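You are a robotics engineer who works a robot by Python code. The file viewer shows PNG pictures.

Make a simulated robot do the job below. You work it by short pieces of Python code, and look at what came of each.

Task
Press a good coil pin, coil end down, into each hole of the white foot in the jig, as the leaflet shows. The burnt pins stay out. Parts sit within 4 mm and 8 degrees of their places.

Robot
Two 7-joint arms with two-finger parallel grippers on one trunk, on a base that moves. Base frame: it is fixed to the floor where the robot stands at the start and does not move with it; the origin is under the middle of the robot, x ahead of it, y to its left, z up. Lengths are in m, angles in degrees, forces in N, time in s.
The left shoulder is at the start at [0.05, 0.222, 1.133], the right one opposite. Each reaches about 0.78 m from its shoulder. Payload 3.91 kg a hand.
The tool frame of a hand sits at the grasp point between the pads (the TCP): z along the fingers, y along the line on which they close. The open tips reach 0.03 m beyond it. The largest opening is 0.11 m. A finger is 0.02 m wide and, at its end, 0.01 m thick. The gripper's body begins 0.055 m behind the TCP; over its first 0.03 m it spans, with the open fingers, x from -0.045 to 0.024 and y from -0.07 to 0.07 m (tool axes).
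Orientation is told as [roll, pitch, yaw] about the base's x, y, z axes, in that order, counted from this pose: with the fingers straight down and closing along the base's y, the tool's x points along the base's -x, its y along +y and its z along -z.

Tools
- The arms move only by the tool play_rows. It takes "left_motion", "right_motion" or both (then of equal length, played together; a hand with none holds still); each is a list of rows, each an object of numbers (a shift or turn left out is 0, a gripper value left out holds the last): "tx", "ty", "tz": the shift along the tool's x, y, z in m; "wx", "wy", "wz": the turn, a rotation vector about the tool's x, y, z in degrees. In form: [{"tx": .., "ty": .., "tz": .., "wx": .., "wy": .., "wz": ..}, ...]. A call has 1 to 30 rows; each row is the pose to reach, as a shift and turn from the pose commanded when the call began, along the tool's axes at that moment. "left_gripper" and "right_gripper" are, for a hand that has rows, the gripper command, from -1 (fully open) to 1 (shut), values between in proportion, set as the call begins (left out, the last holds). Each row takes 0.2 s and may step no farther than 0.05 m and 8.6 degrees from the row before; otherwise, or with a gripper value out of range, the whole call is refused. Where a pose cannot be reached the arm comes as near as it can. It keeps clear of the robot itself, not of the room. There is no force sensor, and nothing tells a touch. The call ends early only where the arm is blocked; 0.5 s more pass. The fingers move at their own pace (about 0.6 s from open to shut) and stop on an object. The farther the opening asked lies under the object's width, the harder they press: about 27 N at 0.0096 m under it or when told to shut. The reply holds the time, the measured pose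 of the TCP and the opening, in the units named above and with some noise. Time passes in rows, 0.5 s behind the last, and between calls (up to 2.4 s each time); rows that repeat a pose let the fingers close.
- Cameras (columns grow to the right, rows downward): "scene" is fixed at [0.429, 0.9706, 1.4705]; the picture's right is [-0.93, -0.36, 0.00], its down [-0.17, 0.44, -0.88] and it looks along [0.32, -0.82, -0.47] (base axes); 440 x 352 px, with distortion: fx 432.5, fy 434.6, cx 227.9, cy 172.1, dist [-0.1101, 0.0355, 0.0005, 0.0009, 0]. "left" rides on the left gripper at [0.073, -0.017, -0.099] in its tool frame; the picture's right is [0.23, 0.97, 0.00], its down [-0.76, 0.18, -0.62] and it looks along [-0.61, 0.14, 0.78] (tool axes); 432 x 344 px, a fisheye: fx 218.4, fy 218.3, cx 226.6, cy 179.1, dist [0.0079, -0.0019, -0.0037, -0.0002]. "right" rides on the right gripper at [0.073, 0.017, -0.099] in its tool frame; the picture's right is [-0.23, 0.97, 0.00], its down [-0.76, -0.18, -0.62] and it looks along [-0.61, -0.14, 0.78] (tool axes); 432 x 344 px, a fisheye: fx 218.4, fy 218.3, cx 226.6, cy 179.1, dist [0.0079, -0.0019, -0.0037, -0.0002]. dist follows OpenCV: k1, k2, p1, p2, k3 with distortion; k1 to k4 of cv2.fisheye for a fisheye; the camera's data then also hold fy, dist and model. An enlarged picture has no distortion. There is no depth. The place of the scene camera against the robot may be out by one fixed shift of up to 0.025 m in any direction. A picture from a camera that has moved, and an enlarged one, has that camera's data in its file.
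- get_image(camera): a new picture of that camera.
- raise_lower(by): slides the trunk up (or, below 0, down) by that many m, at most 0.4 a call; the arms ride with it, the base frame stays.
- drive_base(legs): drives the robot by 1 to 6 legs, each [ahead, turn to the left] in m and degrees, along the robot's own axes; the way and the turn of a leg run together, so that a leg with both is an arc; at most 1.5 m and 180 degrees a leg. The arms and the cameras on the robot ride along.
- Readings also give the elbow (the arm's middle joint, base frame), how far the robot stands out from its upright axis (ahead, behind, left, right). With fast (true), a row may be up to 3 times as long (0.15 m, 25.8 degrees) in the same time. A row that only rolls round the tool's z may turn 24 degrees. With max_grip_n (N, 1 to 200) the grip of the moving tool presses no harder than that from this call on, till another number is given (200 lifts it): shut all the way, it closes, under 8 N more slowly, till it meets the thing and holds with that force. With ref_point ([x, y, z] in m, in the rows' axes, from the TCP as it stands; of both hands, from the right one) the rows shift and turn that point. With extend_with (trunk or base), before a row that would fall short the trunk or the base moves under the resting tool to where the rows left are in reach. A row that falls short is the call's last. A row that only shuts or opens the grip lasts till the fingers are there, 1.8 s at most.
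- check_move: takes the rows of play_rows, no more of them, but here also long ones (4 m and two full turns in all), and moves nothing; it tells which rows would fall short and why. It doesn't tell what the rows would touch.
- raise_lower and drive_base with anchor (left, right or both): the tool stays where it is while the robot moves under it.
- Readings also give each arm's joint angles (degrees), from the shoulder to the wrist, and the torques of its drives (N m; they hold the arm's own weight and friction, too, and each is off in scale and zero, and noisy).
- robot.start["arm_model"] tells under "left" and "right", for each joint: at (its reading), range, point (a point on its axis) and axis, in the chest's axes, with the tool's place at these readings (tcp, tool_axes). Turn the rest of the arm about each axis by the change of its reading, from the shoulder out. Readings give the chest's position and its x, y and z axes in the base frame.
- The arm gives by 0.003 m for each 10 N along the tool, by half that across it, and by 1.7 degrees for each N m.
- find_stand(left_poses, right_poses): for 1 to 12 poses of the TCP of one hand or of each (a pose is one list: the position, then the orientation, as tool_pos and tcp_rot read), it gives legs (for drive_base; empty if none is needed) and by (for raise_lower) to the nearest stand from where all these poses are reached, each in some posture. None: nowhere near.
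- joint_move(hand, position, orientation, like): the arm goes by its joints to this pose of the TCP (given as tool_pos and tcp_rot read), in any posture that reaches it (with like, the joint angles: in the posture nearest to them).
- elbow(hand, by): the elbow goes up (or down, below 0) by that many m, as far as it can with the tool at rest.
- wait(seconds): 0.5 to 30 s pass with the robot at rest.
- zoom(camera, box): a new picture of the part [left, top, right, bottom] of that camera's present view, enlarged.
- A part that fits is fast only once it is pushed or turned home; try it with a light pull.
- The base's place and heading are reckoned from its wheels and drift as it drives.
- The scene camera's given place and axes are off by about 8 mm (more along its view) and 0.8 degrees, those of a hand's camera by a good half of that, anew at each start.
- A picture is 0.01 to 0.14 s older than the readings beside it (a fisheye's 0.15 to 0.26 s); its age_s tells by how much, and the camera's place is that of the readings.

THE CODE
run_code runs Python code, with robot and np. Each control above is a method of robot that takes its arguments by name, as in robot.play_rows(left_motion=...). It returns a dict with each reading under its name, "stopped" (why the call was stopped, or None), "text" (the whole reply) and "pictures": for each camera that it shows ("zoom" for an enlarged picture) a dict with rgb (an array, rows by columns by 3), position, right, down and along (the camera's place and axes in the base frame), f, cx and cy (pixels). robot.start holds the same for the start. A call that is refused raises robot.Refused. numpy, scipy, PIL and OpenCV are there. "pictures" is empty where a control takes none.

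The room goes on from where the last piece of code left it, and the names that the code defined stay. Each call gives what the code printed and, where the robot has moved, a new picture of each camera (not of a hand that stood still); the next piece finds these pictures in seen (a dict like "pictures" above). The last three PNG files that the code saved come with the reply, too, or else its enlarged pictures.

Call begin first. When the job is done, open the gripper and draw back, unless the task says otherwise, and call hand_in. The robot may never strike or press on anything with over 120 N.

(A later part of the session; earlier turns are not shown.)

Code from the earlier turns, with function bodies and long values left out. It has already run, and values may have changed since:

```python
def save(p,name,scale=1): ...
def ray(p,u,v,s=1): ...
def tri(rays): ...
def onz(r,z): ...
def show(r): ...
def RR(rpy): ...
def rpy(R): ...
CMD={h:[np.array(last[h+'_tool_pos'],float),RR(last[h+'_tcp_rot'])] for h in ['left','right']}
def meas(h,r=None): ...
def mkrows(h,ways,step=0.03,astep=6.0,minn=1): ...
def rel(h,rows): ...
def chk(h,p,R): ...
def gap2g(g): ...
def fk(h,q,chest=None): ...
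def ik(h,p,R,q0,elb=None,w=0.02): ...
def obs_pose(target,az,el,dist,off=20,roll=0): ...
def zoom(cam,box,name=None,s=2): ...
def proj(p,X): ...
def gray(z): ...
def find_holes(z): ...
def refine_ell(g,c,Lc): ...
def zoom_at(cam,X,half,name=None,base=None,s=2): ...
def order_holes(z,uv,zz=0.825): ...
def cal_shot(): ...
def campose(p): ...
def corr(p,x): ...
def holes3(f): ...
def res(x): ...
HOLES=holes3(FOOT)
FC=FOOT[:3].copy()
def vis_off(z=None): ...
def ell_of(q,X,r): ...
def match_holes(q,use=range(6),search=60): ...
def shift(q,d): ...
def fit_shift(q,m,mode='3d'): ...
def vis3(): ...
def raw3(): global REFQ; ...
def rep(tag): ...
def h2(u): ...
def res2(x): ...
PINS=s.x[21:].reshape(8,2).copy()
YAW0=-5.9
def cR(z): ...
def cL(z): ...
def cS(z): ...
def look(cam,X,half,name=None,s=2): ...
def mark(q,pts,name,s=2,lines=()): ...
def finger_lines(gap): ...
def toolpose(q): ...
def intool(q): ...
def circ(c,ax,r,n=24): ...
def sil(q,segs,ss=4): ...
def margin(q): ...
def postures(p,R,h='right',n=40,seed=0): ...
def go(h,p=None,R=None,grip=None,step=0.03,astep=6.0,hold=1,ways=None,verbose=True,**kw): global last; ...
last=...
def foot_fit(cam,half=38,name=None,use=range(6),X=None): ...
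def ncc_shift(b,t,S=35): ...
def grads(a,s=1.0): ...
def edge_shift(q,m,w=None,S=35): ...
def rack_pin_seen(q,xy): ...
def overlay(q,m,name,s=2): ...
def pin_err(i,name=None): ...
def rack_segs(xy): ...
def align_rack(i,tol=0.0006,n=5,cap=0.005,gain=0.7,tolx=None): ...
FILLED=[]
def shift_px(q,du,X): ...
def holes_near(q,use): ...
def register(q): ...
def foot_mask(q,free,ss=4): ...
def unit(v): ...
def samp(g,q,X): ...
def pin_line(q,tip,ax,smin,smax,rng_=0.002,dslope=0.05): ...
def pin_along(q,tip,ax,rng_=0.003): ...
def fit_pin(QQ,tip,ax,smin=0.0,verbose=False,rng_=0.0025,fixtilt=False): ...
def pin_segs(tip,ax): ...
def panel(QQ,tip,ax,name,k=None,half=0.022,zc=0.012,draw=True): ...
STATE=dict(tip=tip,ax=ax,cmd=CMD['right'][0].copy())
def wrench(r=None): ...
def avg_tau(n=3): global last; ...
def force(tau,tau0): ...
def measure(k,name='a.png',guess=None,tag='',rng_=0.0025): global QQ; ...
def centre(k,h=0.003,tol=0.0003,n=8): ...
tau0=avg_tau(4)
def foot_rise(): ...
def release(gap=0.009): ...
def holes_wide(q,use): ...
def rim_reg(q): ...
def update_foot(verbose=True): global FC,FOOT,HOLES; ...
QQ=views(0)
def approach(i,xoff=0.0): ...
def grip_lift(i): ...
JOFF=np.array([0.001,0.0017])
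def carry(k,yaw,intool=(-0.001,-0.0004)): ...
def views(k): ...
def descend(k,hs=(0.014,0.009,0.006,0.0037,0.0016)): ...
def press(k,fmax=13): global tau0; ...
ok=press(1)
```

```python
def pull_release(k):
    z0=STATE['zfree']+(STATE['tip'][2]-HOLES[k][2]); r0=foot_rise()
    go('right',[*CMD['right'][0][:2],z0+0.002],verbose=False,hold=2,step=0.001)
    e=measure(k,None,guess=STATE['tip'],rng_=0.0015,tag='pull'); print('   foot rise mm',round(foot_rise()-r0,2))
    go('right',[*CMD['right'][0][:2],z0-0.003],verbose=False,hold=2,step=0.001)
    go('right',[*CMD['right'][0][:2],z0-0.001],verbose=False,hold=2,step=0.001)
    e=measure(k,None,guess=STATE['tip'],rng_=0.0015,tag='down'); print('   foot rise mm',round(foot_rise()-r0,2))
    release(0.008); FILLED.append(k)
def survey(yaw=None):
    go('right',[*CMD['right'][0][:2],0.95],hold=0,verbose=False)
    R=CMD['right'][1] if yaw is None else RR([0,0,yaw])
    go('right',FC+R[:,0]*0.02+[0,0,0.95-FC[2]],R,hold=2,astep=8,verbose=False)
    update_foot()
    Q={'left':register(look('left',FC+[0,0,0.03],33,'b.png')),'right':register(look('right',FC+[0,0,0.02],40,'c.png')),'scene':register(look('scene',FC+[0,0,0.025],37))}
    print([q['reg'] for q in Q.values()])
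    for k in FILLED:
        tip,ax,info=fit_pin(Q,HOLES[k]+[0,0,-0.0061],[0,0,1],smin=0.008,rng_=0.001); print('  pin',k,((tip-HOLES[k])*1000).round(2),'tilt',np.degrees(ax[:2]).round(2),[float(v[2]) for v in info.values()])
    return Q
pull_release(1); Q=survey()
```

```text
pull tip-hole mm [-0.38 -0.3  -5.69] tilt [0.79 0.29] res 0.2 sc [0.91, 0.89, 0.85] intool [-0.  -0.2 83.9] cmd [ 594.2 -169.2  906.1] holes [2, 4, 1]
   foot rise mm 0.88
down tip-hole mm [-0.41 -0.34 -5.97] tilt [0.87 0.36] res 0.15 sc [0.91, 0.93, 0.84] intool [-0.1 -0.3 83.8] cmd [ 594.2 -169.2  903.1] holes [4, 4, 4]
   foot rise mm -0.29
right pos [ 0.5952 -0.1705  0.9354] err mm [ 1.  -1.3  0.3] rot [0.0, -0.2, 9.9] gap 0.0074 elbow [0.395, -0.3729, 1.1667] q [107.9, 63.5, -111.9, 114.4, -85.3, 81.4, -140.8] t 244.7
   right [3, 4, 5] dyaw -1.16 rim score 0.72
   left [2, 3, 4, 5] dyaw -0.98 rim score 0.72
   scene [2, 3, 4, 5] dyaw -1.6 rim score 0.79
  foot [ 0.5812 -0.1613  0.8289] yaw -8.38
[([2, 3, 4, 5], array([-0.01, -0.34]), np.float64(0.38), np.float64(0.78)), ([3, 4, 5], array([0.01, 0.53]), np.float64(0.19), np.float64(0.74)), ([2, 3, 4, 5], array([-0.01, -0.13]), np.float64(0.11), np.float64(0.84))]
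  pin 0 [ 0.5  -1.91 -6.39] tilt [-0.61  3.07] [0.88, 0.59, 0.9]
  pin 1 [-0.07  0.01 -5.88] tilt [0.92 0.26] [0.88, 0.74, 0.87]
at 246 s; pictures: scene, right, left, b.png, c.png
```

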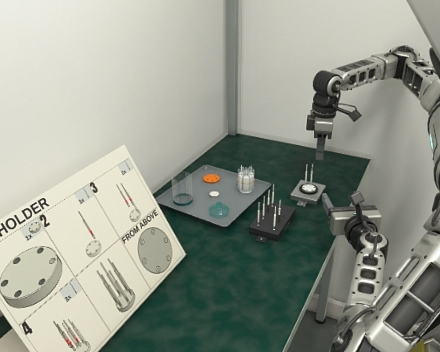

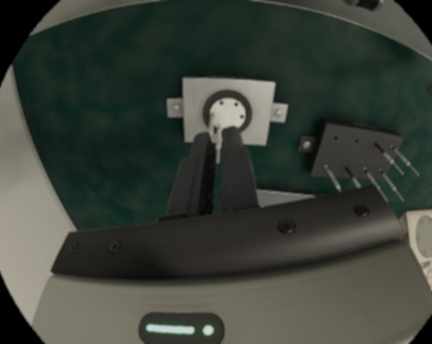

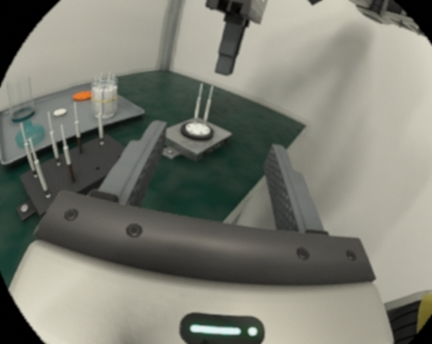

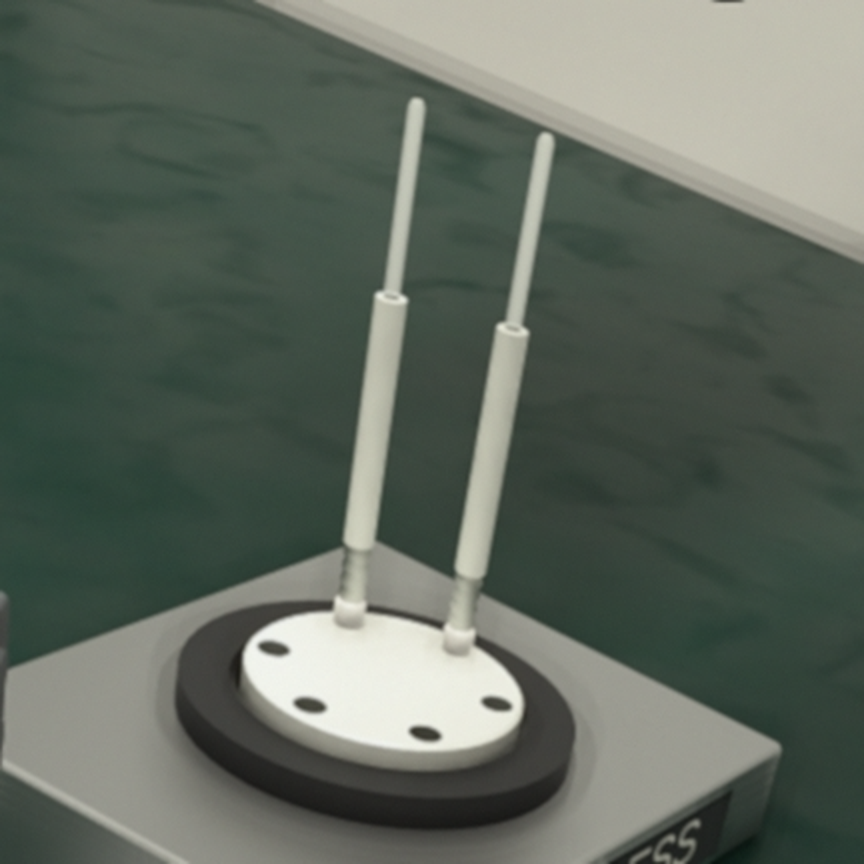

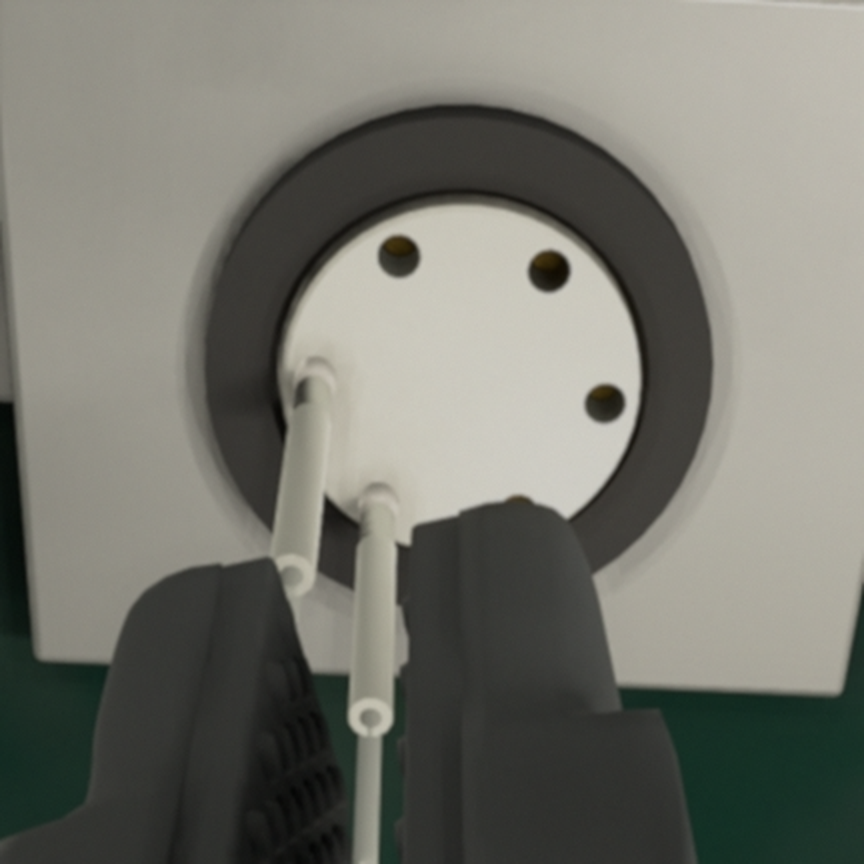

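```python
ok=approach(3); print(ok)
look('left',[*PINS[3],0.865],50,'b.png')
if ok:
    grip_lift(3); look('left',[*PINS[3],0.865],50,'c.png')
```

```text
right pos [0.6255 0.0765 0.9312] err mm [ 0.8 -0.6  1.2] rot [-0.2, -0.1, -6.1] gap 0.0118 elbow [0.5316, -0.1898, 1.1832] q [102.2, 18.1, -106.7, 95.3, -79.4, 76.5, -99.5] t 249.9
  pin - tool axis (tool x,y), mm [-0.32  1.26] score 0.9 [0.6255 0.0765 0.9312]
  pin - tool axis (tool x,y), mm [0.24 0.06] score 0.9 [0.6273 0.0787 0.9306]
right pos [0.6265 0.0776 0.9015] err mm [ 1.5 -0.3  2. ] rot [-0.1, -0.1, -6.1] gap 0.0118 elbow [0.536, -0.1866, 1.1716] q [99.1, 17.3, -108.5, 94.8, -82.5, 73.7, -98.8] t 252.3
  pin - tool axis (tool x,y), mm [-0.58  0.07] score 0.91 [0.6265 0.0776 0.9015]
True
right pos [0.6266 0.0769 0.901 ] err mm [ 1.6 -1.   1.5] rot [-0.1, -0.1, -6.1] gap 0.0011 elbow [0.5356, -0.1852, 1.1685] q [99.1, 17.4, -108.5, 94.8, -82.5, 73.7, -98.8] t 254.7
right pos [0.6263 0.0763 0.9331] err mm [ 1.3 -1.6  1.6] rot [-0.1, -0.1, -6.1] gap 0.0011 elbow [0.5342, -0.1876, 1.1875] q [103.1, 17.9, -107.0, 95.3, -78.5, 76.3, -99.6] t 257.5
at 258 s; pictures: scene, right, left, a.png, b.png, c.png
```

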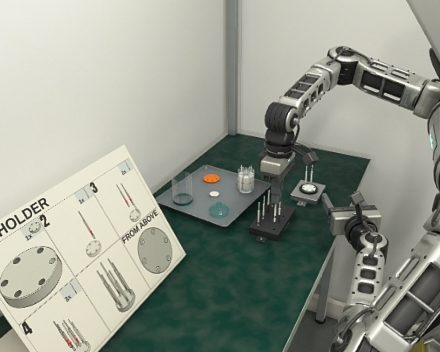

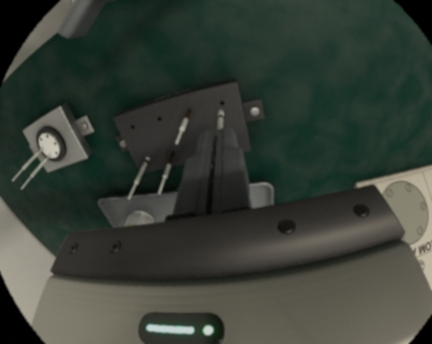

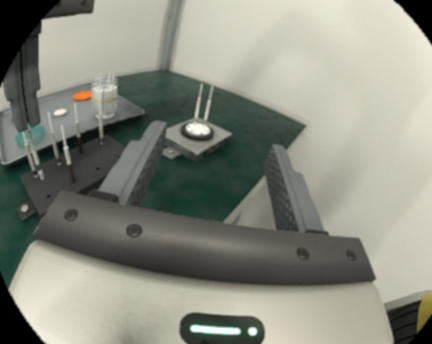

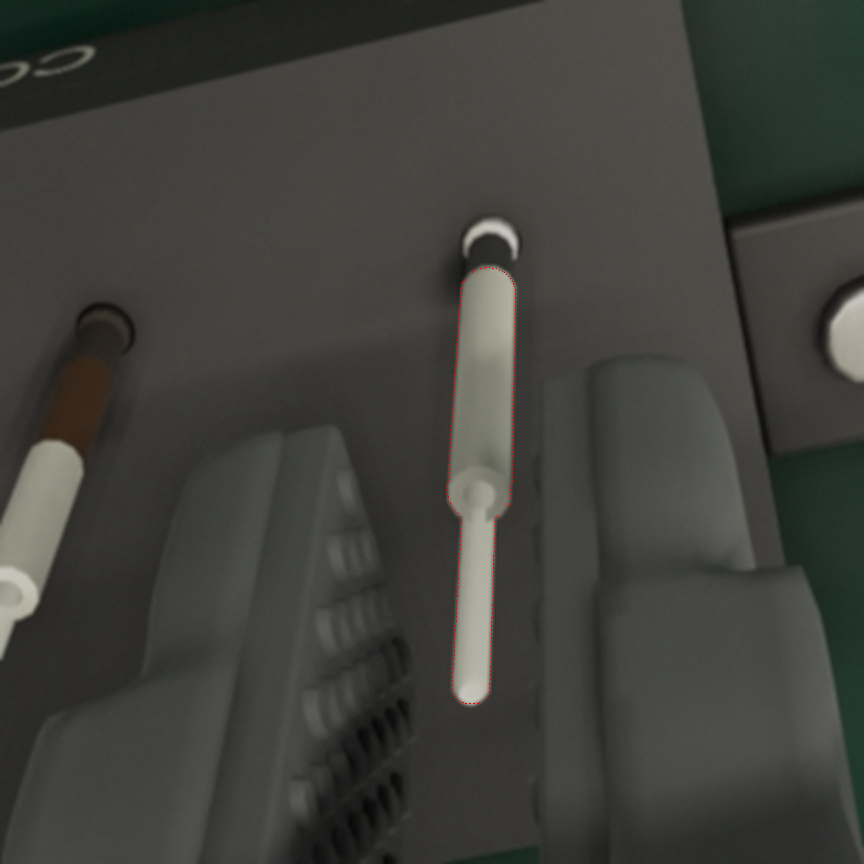

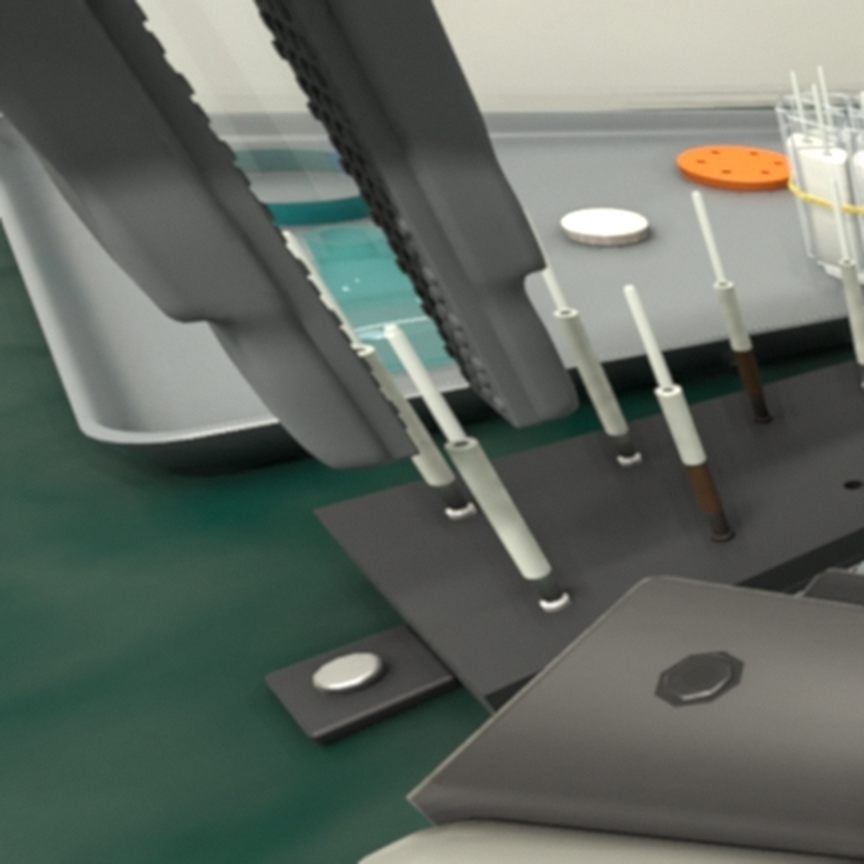

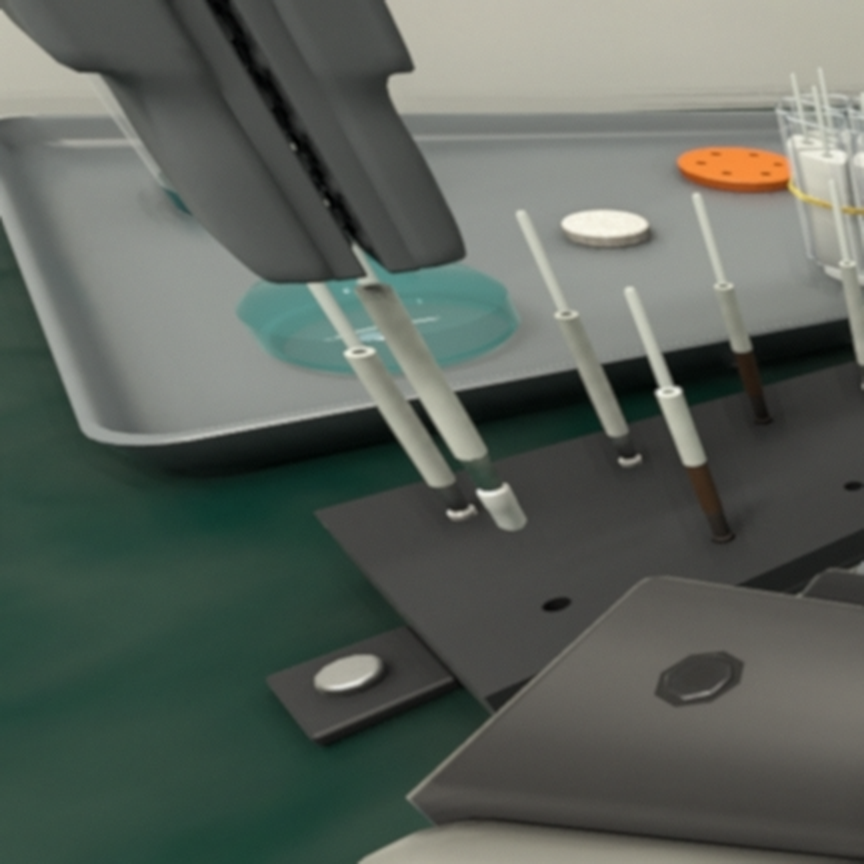

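```python
carry(2,-108)
print(last['stands out'])
save(QQ['right'],'b.png',2); look('left',FC+[0,0,0.045],35,'c.png')
```

```text
right pos [ 0.5977 -0.1534  0.9967] err mm [ 0.3 -0.3 -0.3] rot [0.2, 0.2, -108.0] gap 0.0011 elbow [0.3951, -0.3628, 1.2091] q [121.8, 59.0, -116.9, 113.1, -75.1, 84.5, -22.3] t 262.4
right pos [ 0.5972 -0.1541  0.9374] err mm [-0.2 -1.   1.4] rot [0.1, 0.1, -107.9] gap 0.0011 elbow [0.4053, -0.3623, 1.1924] q [115.2, 58.8, -121.1, 114.3, -82.0, 76.4, -21.1] t 264.6
 tip-hole mm [ 0.94 -0.03 24.41] tilt [-0.03 -0.32] res 0.13 sc [0.91, 0.5, 0.88] intool [-1.8 -0.4 85. ] cmd [ 597.4 -153.1  936. ] holes [4, 4, 4]
[0.462, 0.293, 0.441, 0.539]
at 265 s; pictures: scene, right, a.png, b.png, c.png
```

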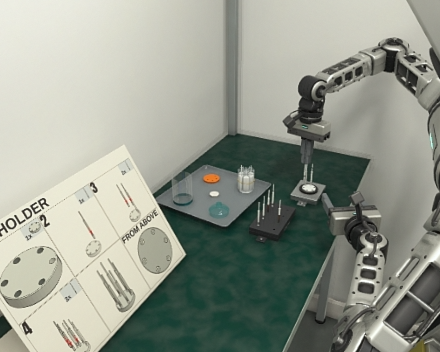

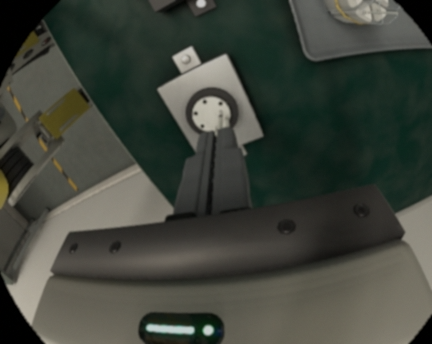

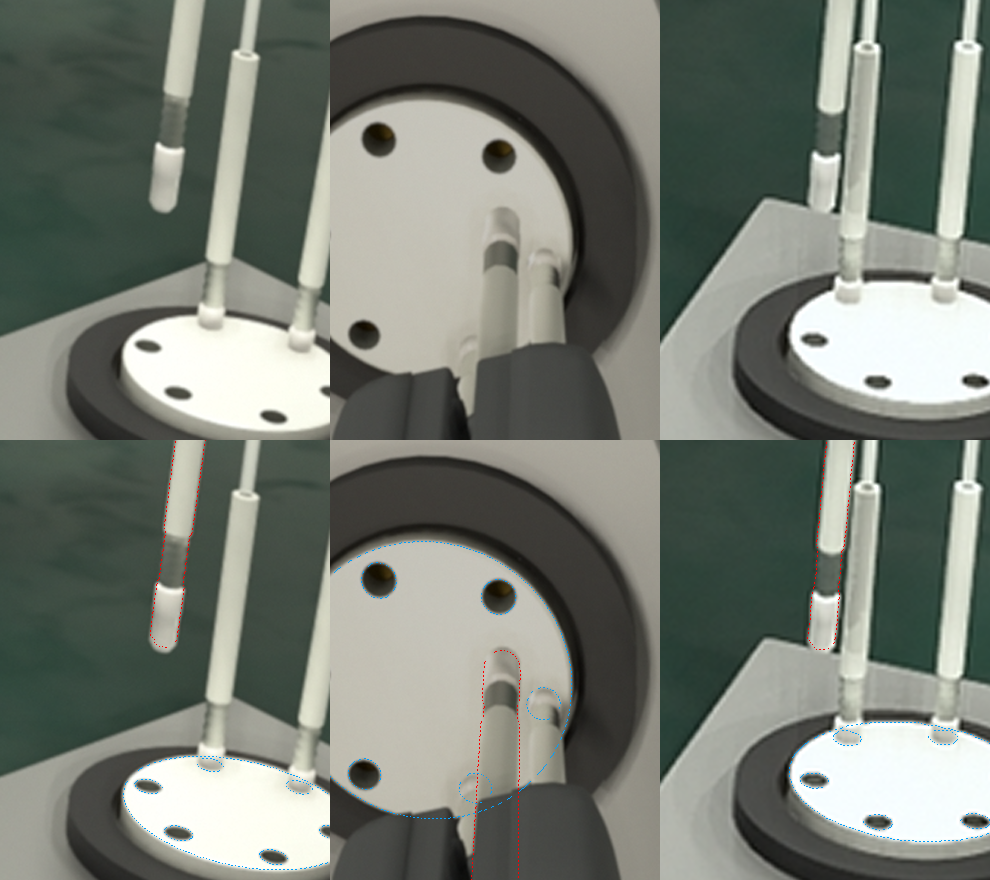

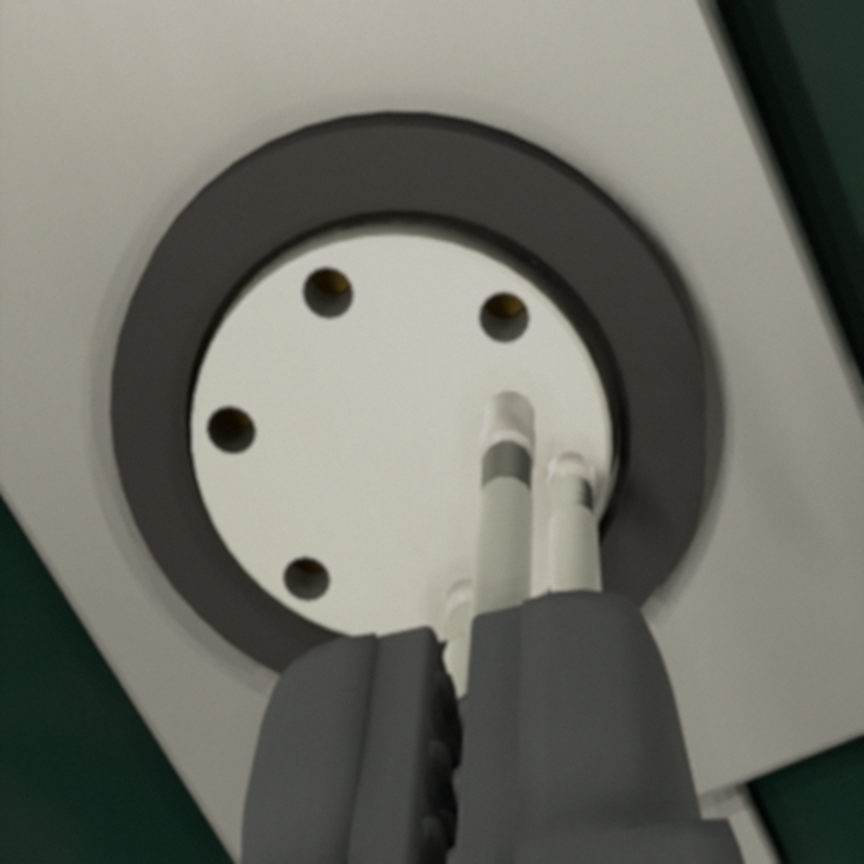

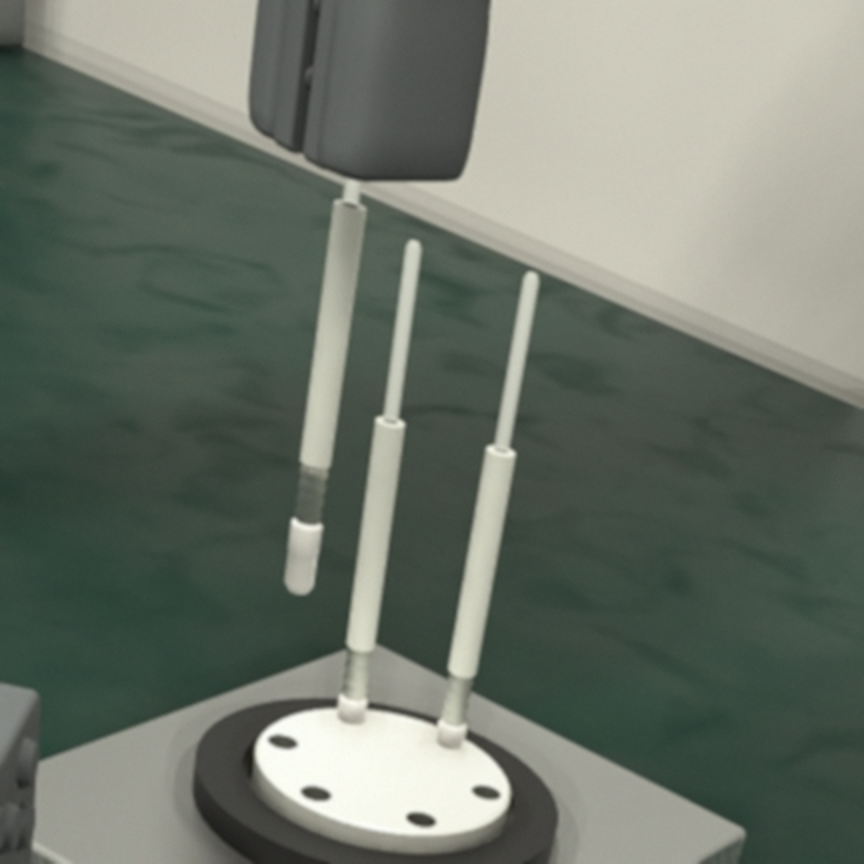

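```python
ok=descend(2); print(ok)
look('left',FC+[0,0,0.045],35,'b.png')
```

```text
tip-hole mm [ 0.77 -0.19 13.87] tilt [-0.02 -0.36] res 0.08 sc [0.93, 0.48, 0.78] intool [-1.5 -0.3 84.4] cmd [ 596.5 -153.   925.6] holes [4, 2, 4]
 tip-hole mm [-0.33  0.22 10.21] tilt [-0.09 -0.45] res 0.25 sc [0.93, 0.47, 0.63] intool [-1.4 -0.2 84.3] cmd [ 596.1 -152.9  920.7] holes [4, 2, 4]
 tip-hole mm [0.06 0.45 5.13] tilt [ 0.25 -1.22] res 0.28 sc [0.92, 0.47, 0.62] intool [-1.6 -0.4 85.2] cmd [ 596.2 -153.   916.5] holes [4, 2, 4]
 tip-hole mm [-0.01  0.7   3.99] tilt [ 0.41 -1.39] res 0.15 sc [0.92, 0.45, 0.61] intool [-1.1 -0.4 84.1] cmd [ 596.2 -153.1  915.1] holes [4, 2, 4]
 tip-hole mm [0.07 0.14 2.17] tilt [-0.24  0.49] res 0.1 sc [0.92, 0.43, 0.61] intool [-1.7 -0.3 84.6] cmd [ 596.1 -153.3  912.7] holes [3, 2, 3]
True
at 270 s; pictures: scene, right, a.png, b.png
```

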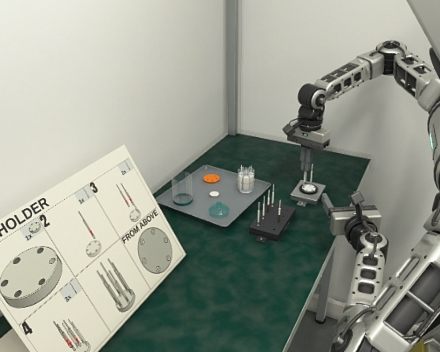

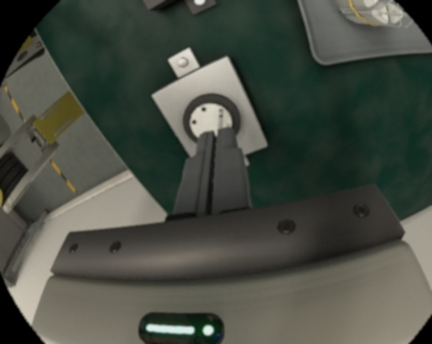

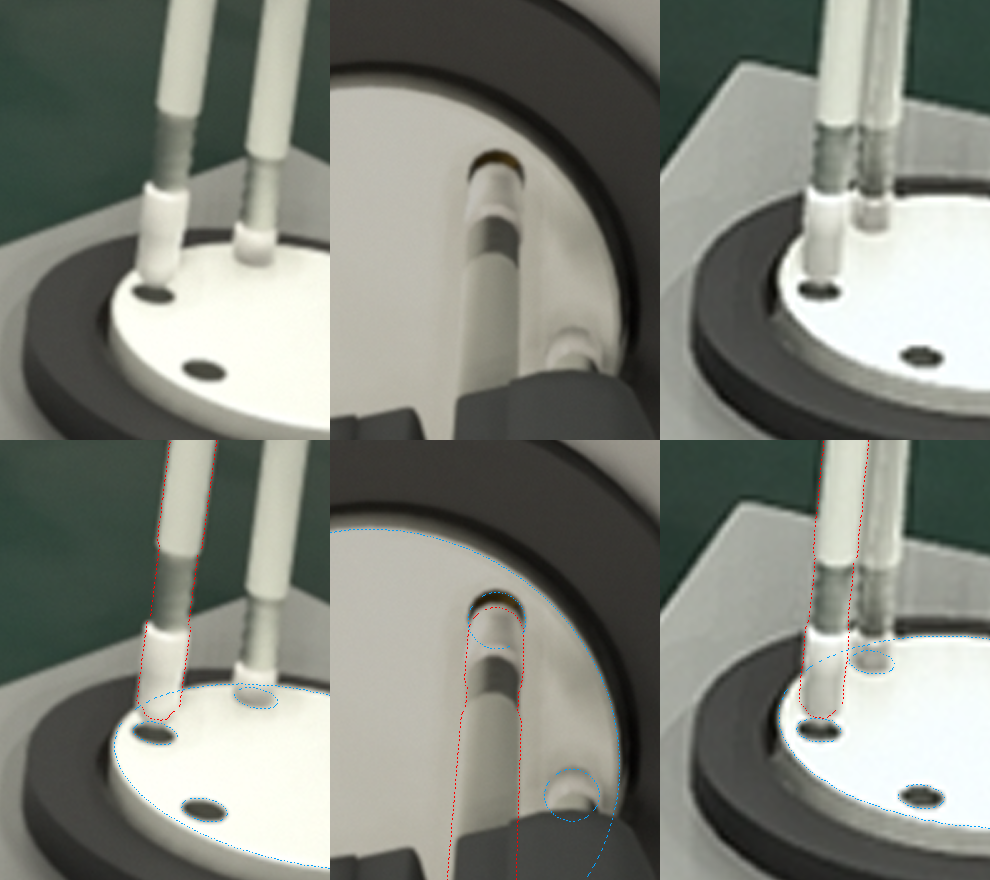

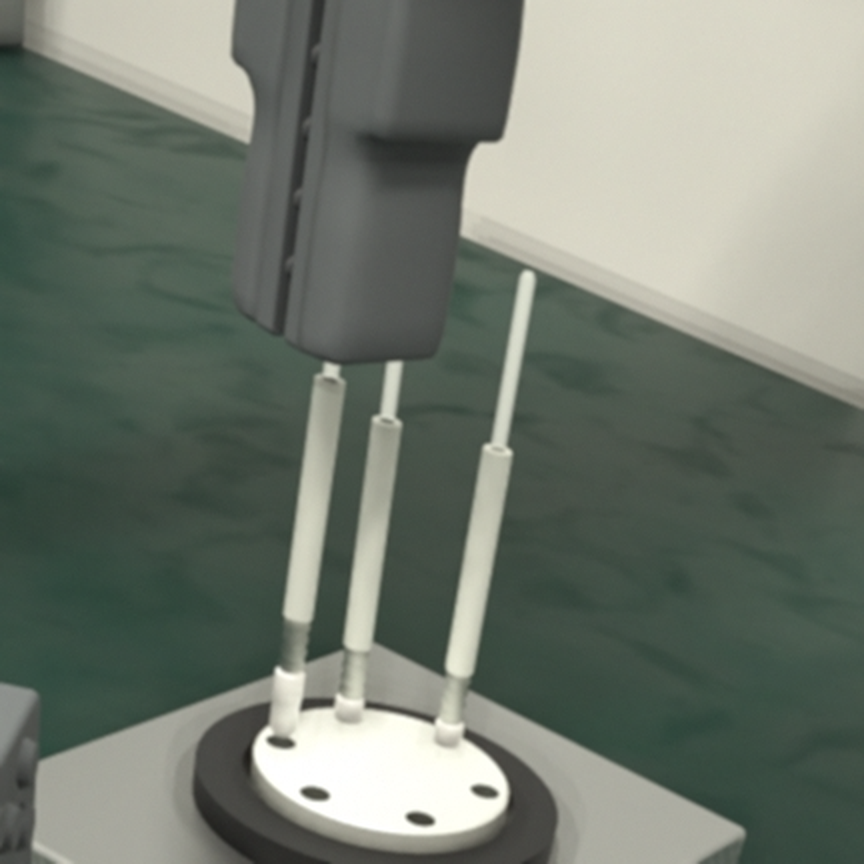

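```python
ok=press(2); print(ok)
look('left',FC+[0,0,0.035],35,'b.png')
```

```text
tip-hole mm [-0.05  0.45  0.42] tilt [ 0.47 -1.18] res 0.25 sc [0.9, 0.42, 0.61] intool [-1.4 -0.4 84.5] cmd [ 596.1 -153.3  910.5] holes [3, 2, 3]
      F [-0.2  0.  -1.5] give mm 0.4
 tip-hole mm [-0.1   0.64 -0.17] tilt [ 0.56 -1.4 ] res 0.33 sc [0.91, 0.41, 0.61] intool [-1.1 -0.4 83.8] cmd [ 596.1 -153.3  909. ] holes [2, 2, 3]
      F [ 0.2  0.6 -3.2] give mm 1.4
 tip-hole mm [ 0.06  0.38 -1.26] tilt [ 0.05 -0.36] res 0.25 sc [0.92, 0.41, 0.6] intool [-1.9 -0.5 85.2] cmd [ 596.1 -153.3  907.5] holes [2, 2, 3]
      F [ 0.3  0.5 -4.4] give mm 1.8
 tip-hole mm [ 0.09  0.22 -1.89] tilt [-0.59  0.37] res 0.15 sc [0.93, 0.41, 0.6] intool [-1.6  0.  84.1] cmd [ 596.1 -153.3  906. ] holes [2, 2, 3]
      F [-0.9  0.3 -5.6] give mm 2.6
 tip-hole mm [ 0.17  0.15 -4.39] tilt [-0.33  0.41] res 0.23 sc [0.92, 0.41, 0.58] intool [-2.  -0.4 85.6] cmd [ 596.1 -153.3  904.5] holes [2, 1, 3]
      F [ 0.   0.7 -5. ] give mm 1.6
 tip-hole mm [ 1.19 -1.9  -6.39] tilt [-1.48  3.22] res 0.43 sc [0.93, 0.38, 0.59] intool [-3.2  1.5 84.4] cmd [ 596.1 -153.3  903. ] holes [2, 2, 3]
      F [ 0.1 -1.2 -5. ] give mm 1.1
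 tip-hole mm [ 0.06  0.31 -6.02] tilt [-0.21  0.62] res 0.2 sc [0.94, 0.4, 0.59] intool [-1.4 -0.2 83.7] cmd [ 596.1 -153.3  901.5] holes [3, 2, 3]
      F [ 0.5  0.7 -6.4] give mm 3.0
 tip-hole mm [ 0.29  0.03 -6.3 ] tilt [-0.34  0.91] res 0.23 sc [0.94, 0.41, 0.59] intool [-2.4 -0.3 85.5] cmd [ 596.1 -153.3  900. ] holes [2, 2, 3]
      F [ 0.8  1.3 -8.8] give mm 4.2
 tip-hole mm [ 0.29  0.02 -6.49] tilt [-0.13  0.95] res 0.25 sc [0.95, 0.4, 0.58] intool [-2.4 -0.6 85.6] cmd [ 596.1 -153.3  898.5] holes [2, 2, 3]
      F [  1.6  -0.1 -13. ] give mm 5.5
 tip-hole mm [ 1.18 -2.28 -7.71] tilt [-0.52  2.8 ] res 0.6 sc [0.94, 0.39, 0.58] intool [-4.8  0.9 86.2] cmd [ 596.1 -153.3  897. ] holes [3, 1, 3]
      F [  1.5  -0.5 -15.6] give mm 5.8
 tip-hole mm [ 0.21 -0.18 -6.62] tilt [-0.19  1.09] res 0.23 sc [0.94, 0.4, 0.61] intool [-3.2 -0.3 85.4] cmd [ 596.1 -153.3  901.3] holes [3, 1, 3]
      eased, F [-1.  -2.  -6.4]
True
at 293 s; pictures: scene, right, left, a.png, b.png
```

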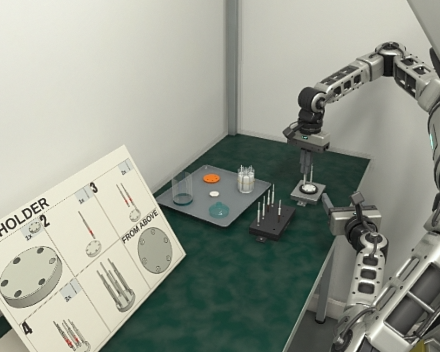

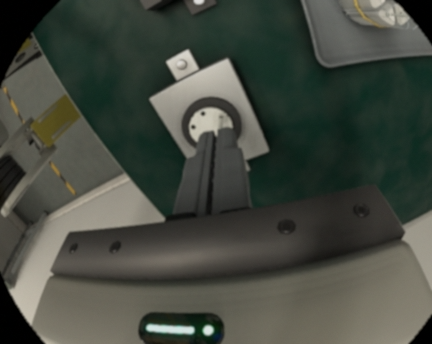

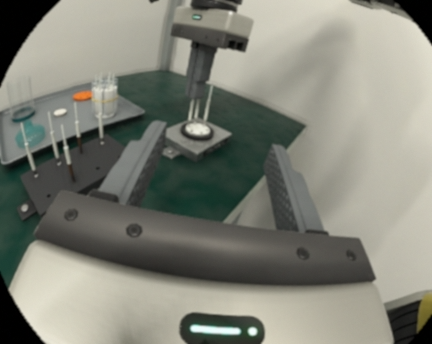

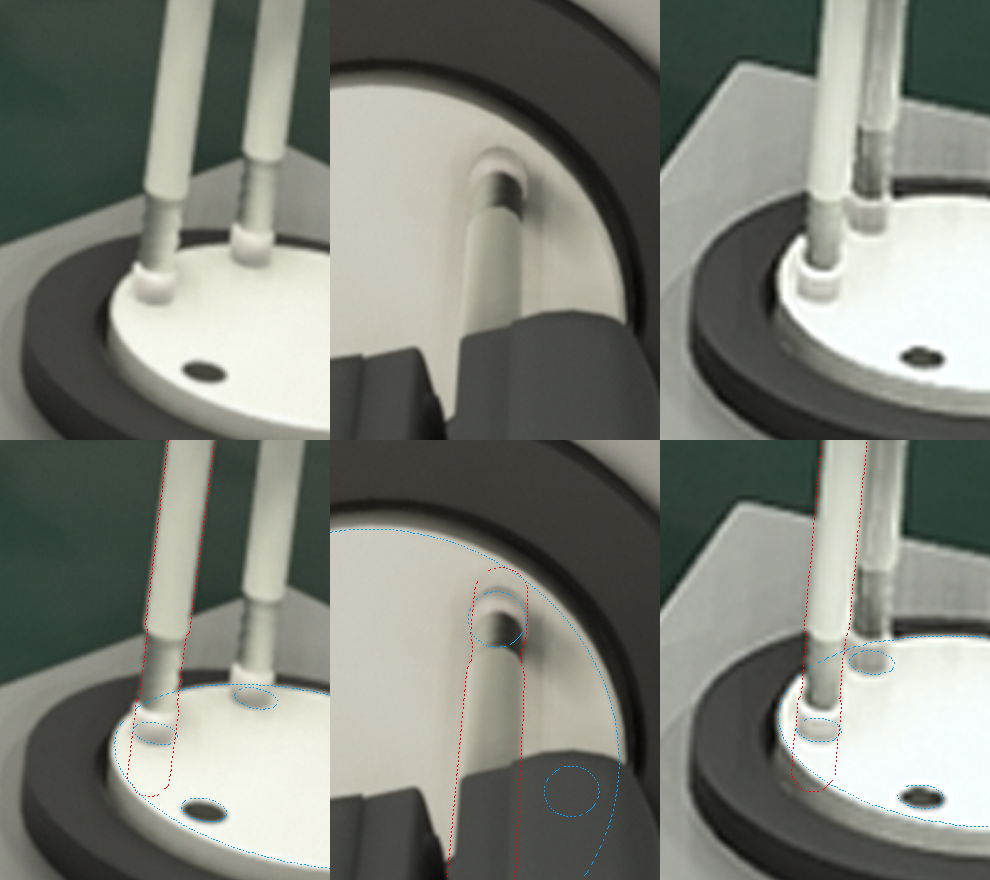

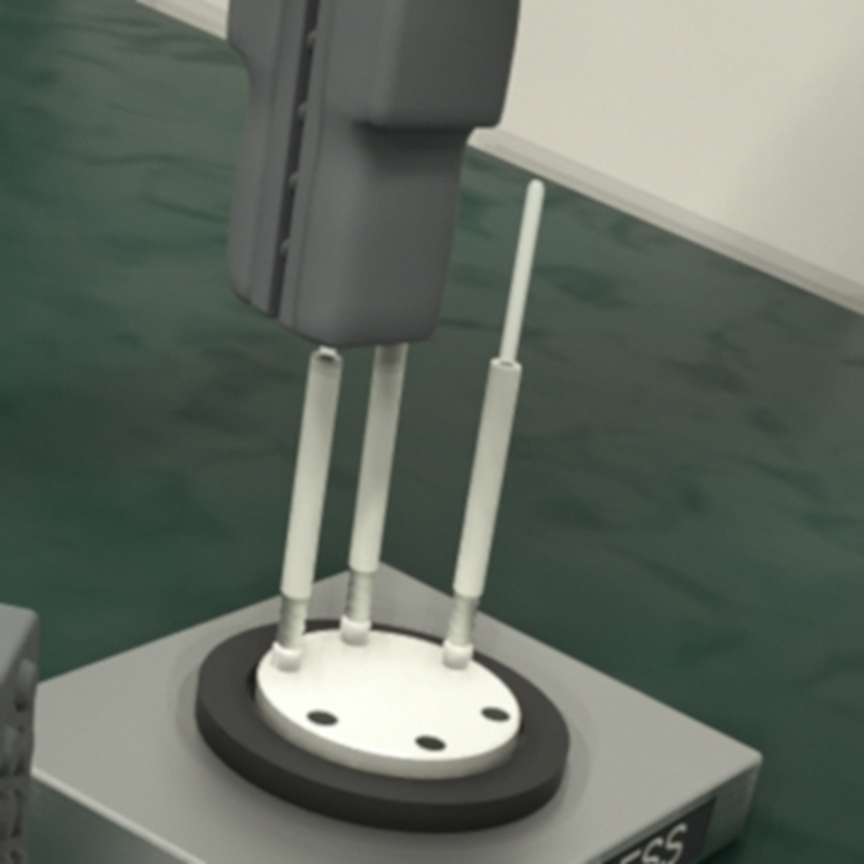

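```python
def survey(yaw=None,back=0.0):
    go('right',[*CMD['right'][0][:2],0.955],hold=0,verbose=False)
    R=CMD['right'][1] if yaw is None else RR([0,0,yaw])
    go('right',FC+R[:,0]*back+[0,0,0.955-FC[2]],R,hold=2,astep=8,verbose=False)
    update_foot()
    Q={'left':register(look('left',FC+[0,0,0.03],33,'b.png')),'right':register(look('right',FC+[0,0,0.02],40,'c.png')),'scene':register(look('scene',FC+[0,0,0.025],37))}
    print([q['reg'] for q in Q.values()])
    for k in FILLED:
        tip,ax,info=fit_pin(Q,HOLES[k]+[0,0,-0.0061],[0,0,1],smin=0.008,rng_=0.0008); print('  pin',k,((tip-HOLES[k])*1000).round(2),'tilt',np.degrees(ax[:2]).round(2),[float(v[2]) for v in info.values()])
    return Q
STATE['tip']=HOLES[2]+[0,0,-0.0061]; STATE['ax']=np.array([0,0,1.])
pull_release(2); Q=survey(YAW0)
```

```text
pull tip-hole mm [ 0.11 -0.46 -5.37] tilt [-0.19  1.09] res 0.25 sc [0.94, 0.4, 0.73] intool [-3.  -0.3 84.9] cmd [ 596.1 -153.3  906.4] holes [1, 2, 2]
   foot rise mm 0.75
down tip-hole mm [-0.04 -0.26 -6.04] tilt [-0.    0.94] res 0.25 sc [0.93, 0.41, 0.56] intool [-2.4 -0.2 84. ] cmd [ 596.1 -153.3  903.4] holes [3, 2, 3]
   foot rise mm 0.25
right pos [ 0.5964 -0.1555  0.9367] err mm [ 0.3 -2.2  1.3] rot [0.3, 0.0, -107.9] gap 0.0075 elbow [0.4043, -0.3604, 1.1891] q [114.8, 59.1, -120.9, 114.6, -82.4, 76.4, -20.7] t 300.6
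   right [3, 4, 5] dyaw -0.31 rim score 0.83
   left [3, 4, 5] dyaw -0.11 rim score 0.72
   scene [3, 4, 5] dyaw -0.36 rim score 0.77
  foot [ 0.5814 -0.1618  0.8289] yaw -8.64
[([3, 4, 5], array([-0.01, -0.32]), np.float64(0.11), np.float64(0.78)), ([3, 4, 5], array([-0.15,  0.22]), np.float64(0.3), np.float64(0.87)), ([3, 4, 5], array([ 0.01, -0.13]), np.float64(0.12), np.float64(0.81))]
  pin 0 [-0.16  0.02 -6.03] tilt [ 0.6  -0.27] [0.91, 0.68, 0.89]
  pin 1 [-0.04 -0.12 -6.06] tilt [0.71 0.48] [0.91, 0.81, 0.66]
  pin 2 [-0.13  0.05 -5.91] tilt [0.07 0.46] [0.94, 0.92, 0.59]
at 304 s; pictures: scene, right, left, b.png, c.png
```

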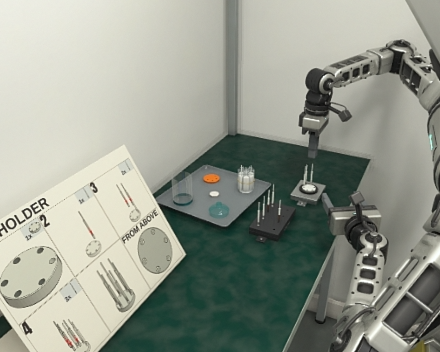

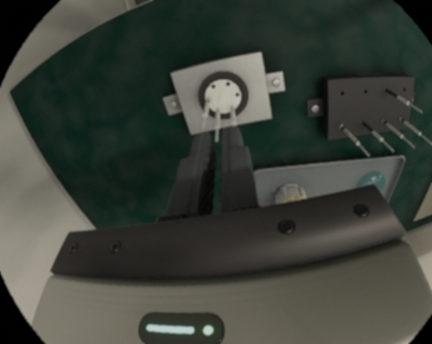

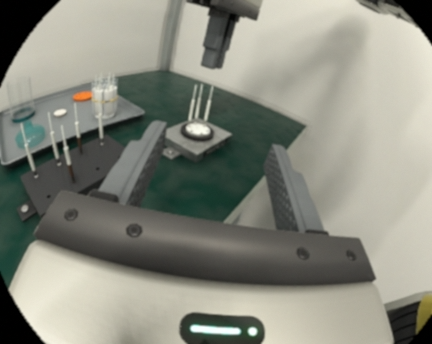

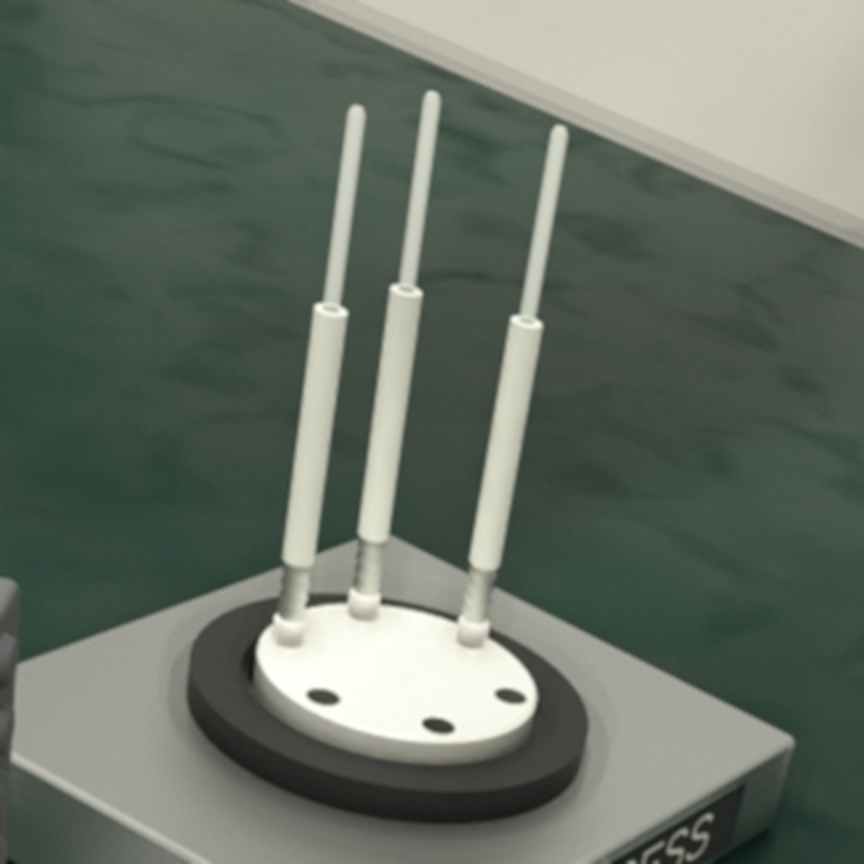

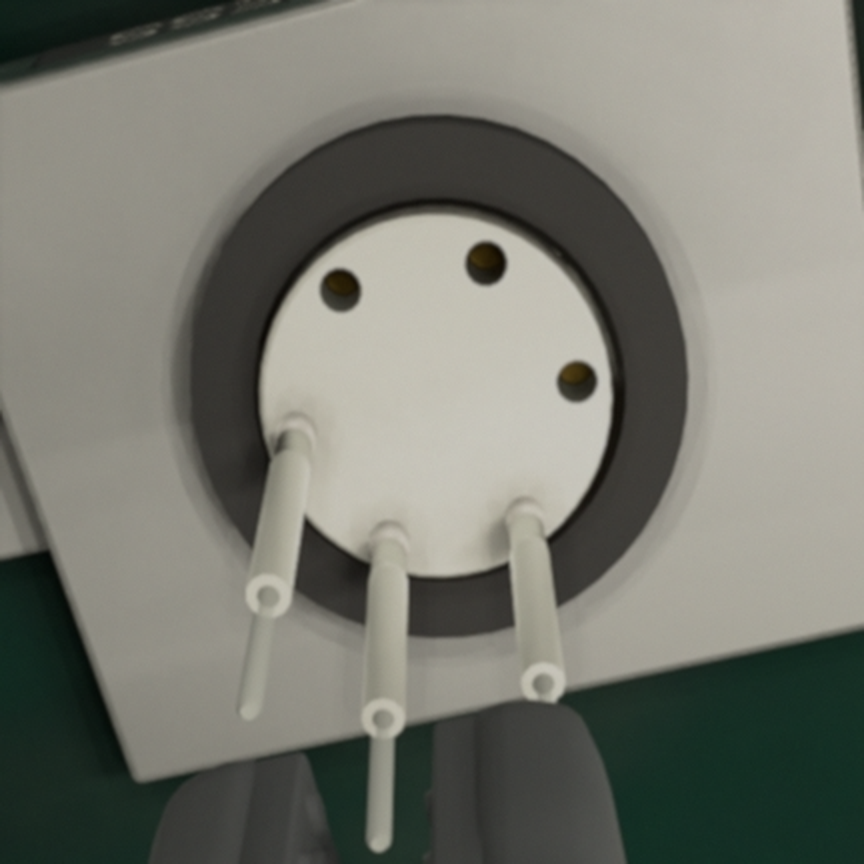

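```python
ok=approach(4); print(ok)
if ok:
    grip_lift(4); look('left',[*PINS[4],0.865],40,'c.png')
```

```text
right pos [ 0.658  -0.0278  0.9317] err mm [ 0.6 -0.2  1.7] rot [0.1, -0.4, -5.8] gap 0.0116 elbow [0.5002, -0.2613, 1.1891] q [105.8, 33.0, -112.3, 97.1, -78.4, 74.9, -114.1] t 307.3
  pin - tool axis (tool x,y), mm [-2.1   0.08] score 0.92 [ 0.658  -0.0278  0.9317]
right pos [ 0.6589 -0.0286  0.9008] err mm [ 1.5 -1.   1.3] rot [0.1, -0.3, -5.9] gap 0.0116 elbow [0.5047, -0.26, 1.1802] q [103.3, 32.2, -114.9, 96.5, -80.5, 71.1, -113.7] t 309.0
  pin - tool axis (tool x,y), mm [-0.47  0.45] score 0.92 [ 0.6589 -0.0286  0.9008]
  pin - tool axis (tool x,y), mm [-0.63  0.35] score 0.93 [ 0.6588 -0.0285  0.9009]
True
right pos [ 0.6588 -0.0285  0.9009] err mm [ 1.  -1.2  1.4] rot [0.2, -0.3, -5.8] gap 0.0013 elbow [0.5047, -0.26, 1.1802] q [103.4, 32.2, -114.9, 96.6, -80.5, 71.1, -113.7] t 312.1
right pos [ 0.6591 -0.0291  0.9334] err mm [ 1.3 -1.8  1.9] rot [0.2, -0.3, -5.8] gap 0.0013 elbow [0.4999, -0.26, 1.1931] q [106.4, 32.9, -112.8, 97.1, -77.9, 74.7, -114.2] t 314.9
at 315 s; pictures: scene, right, left, a.png, c.png
```

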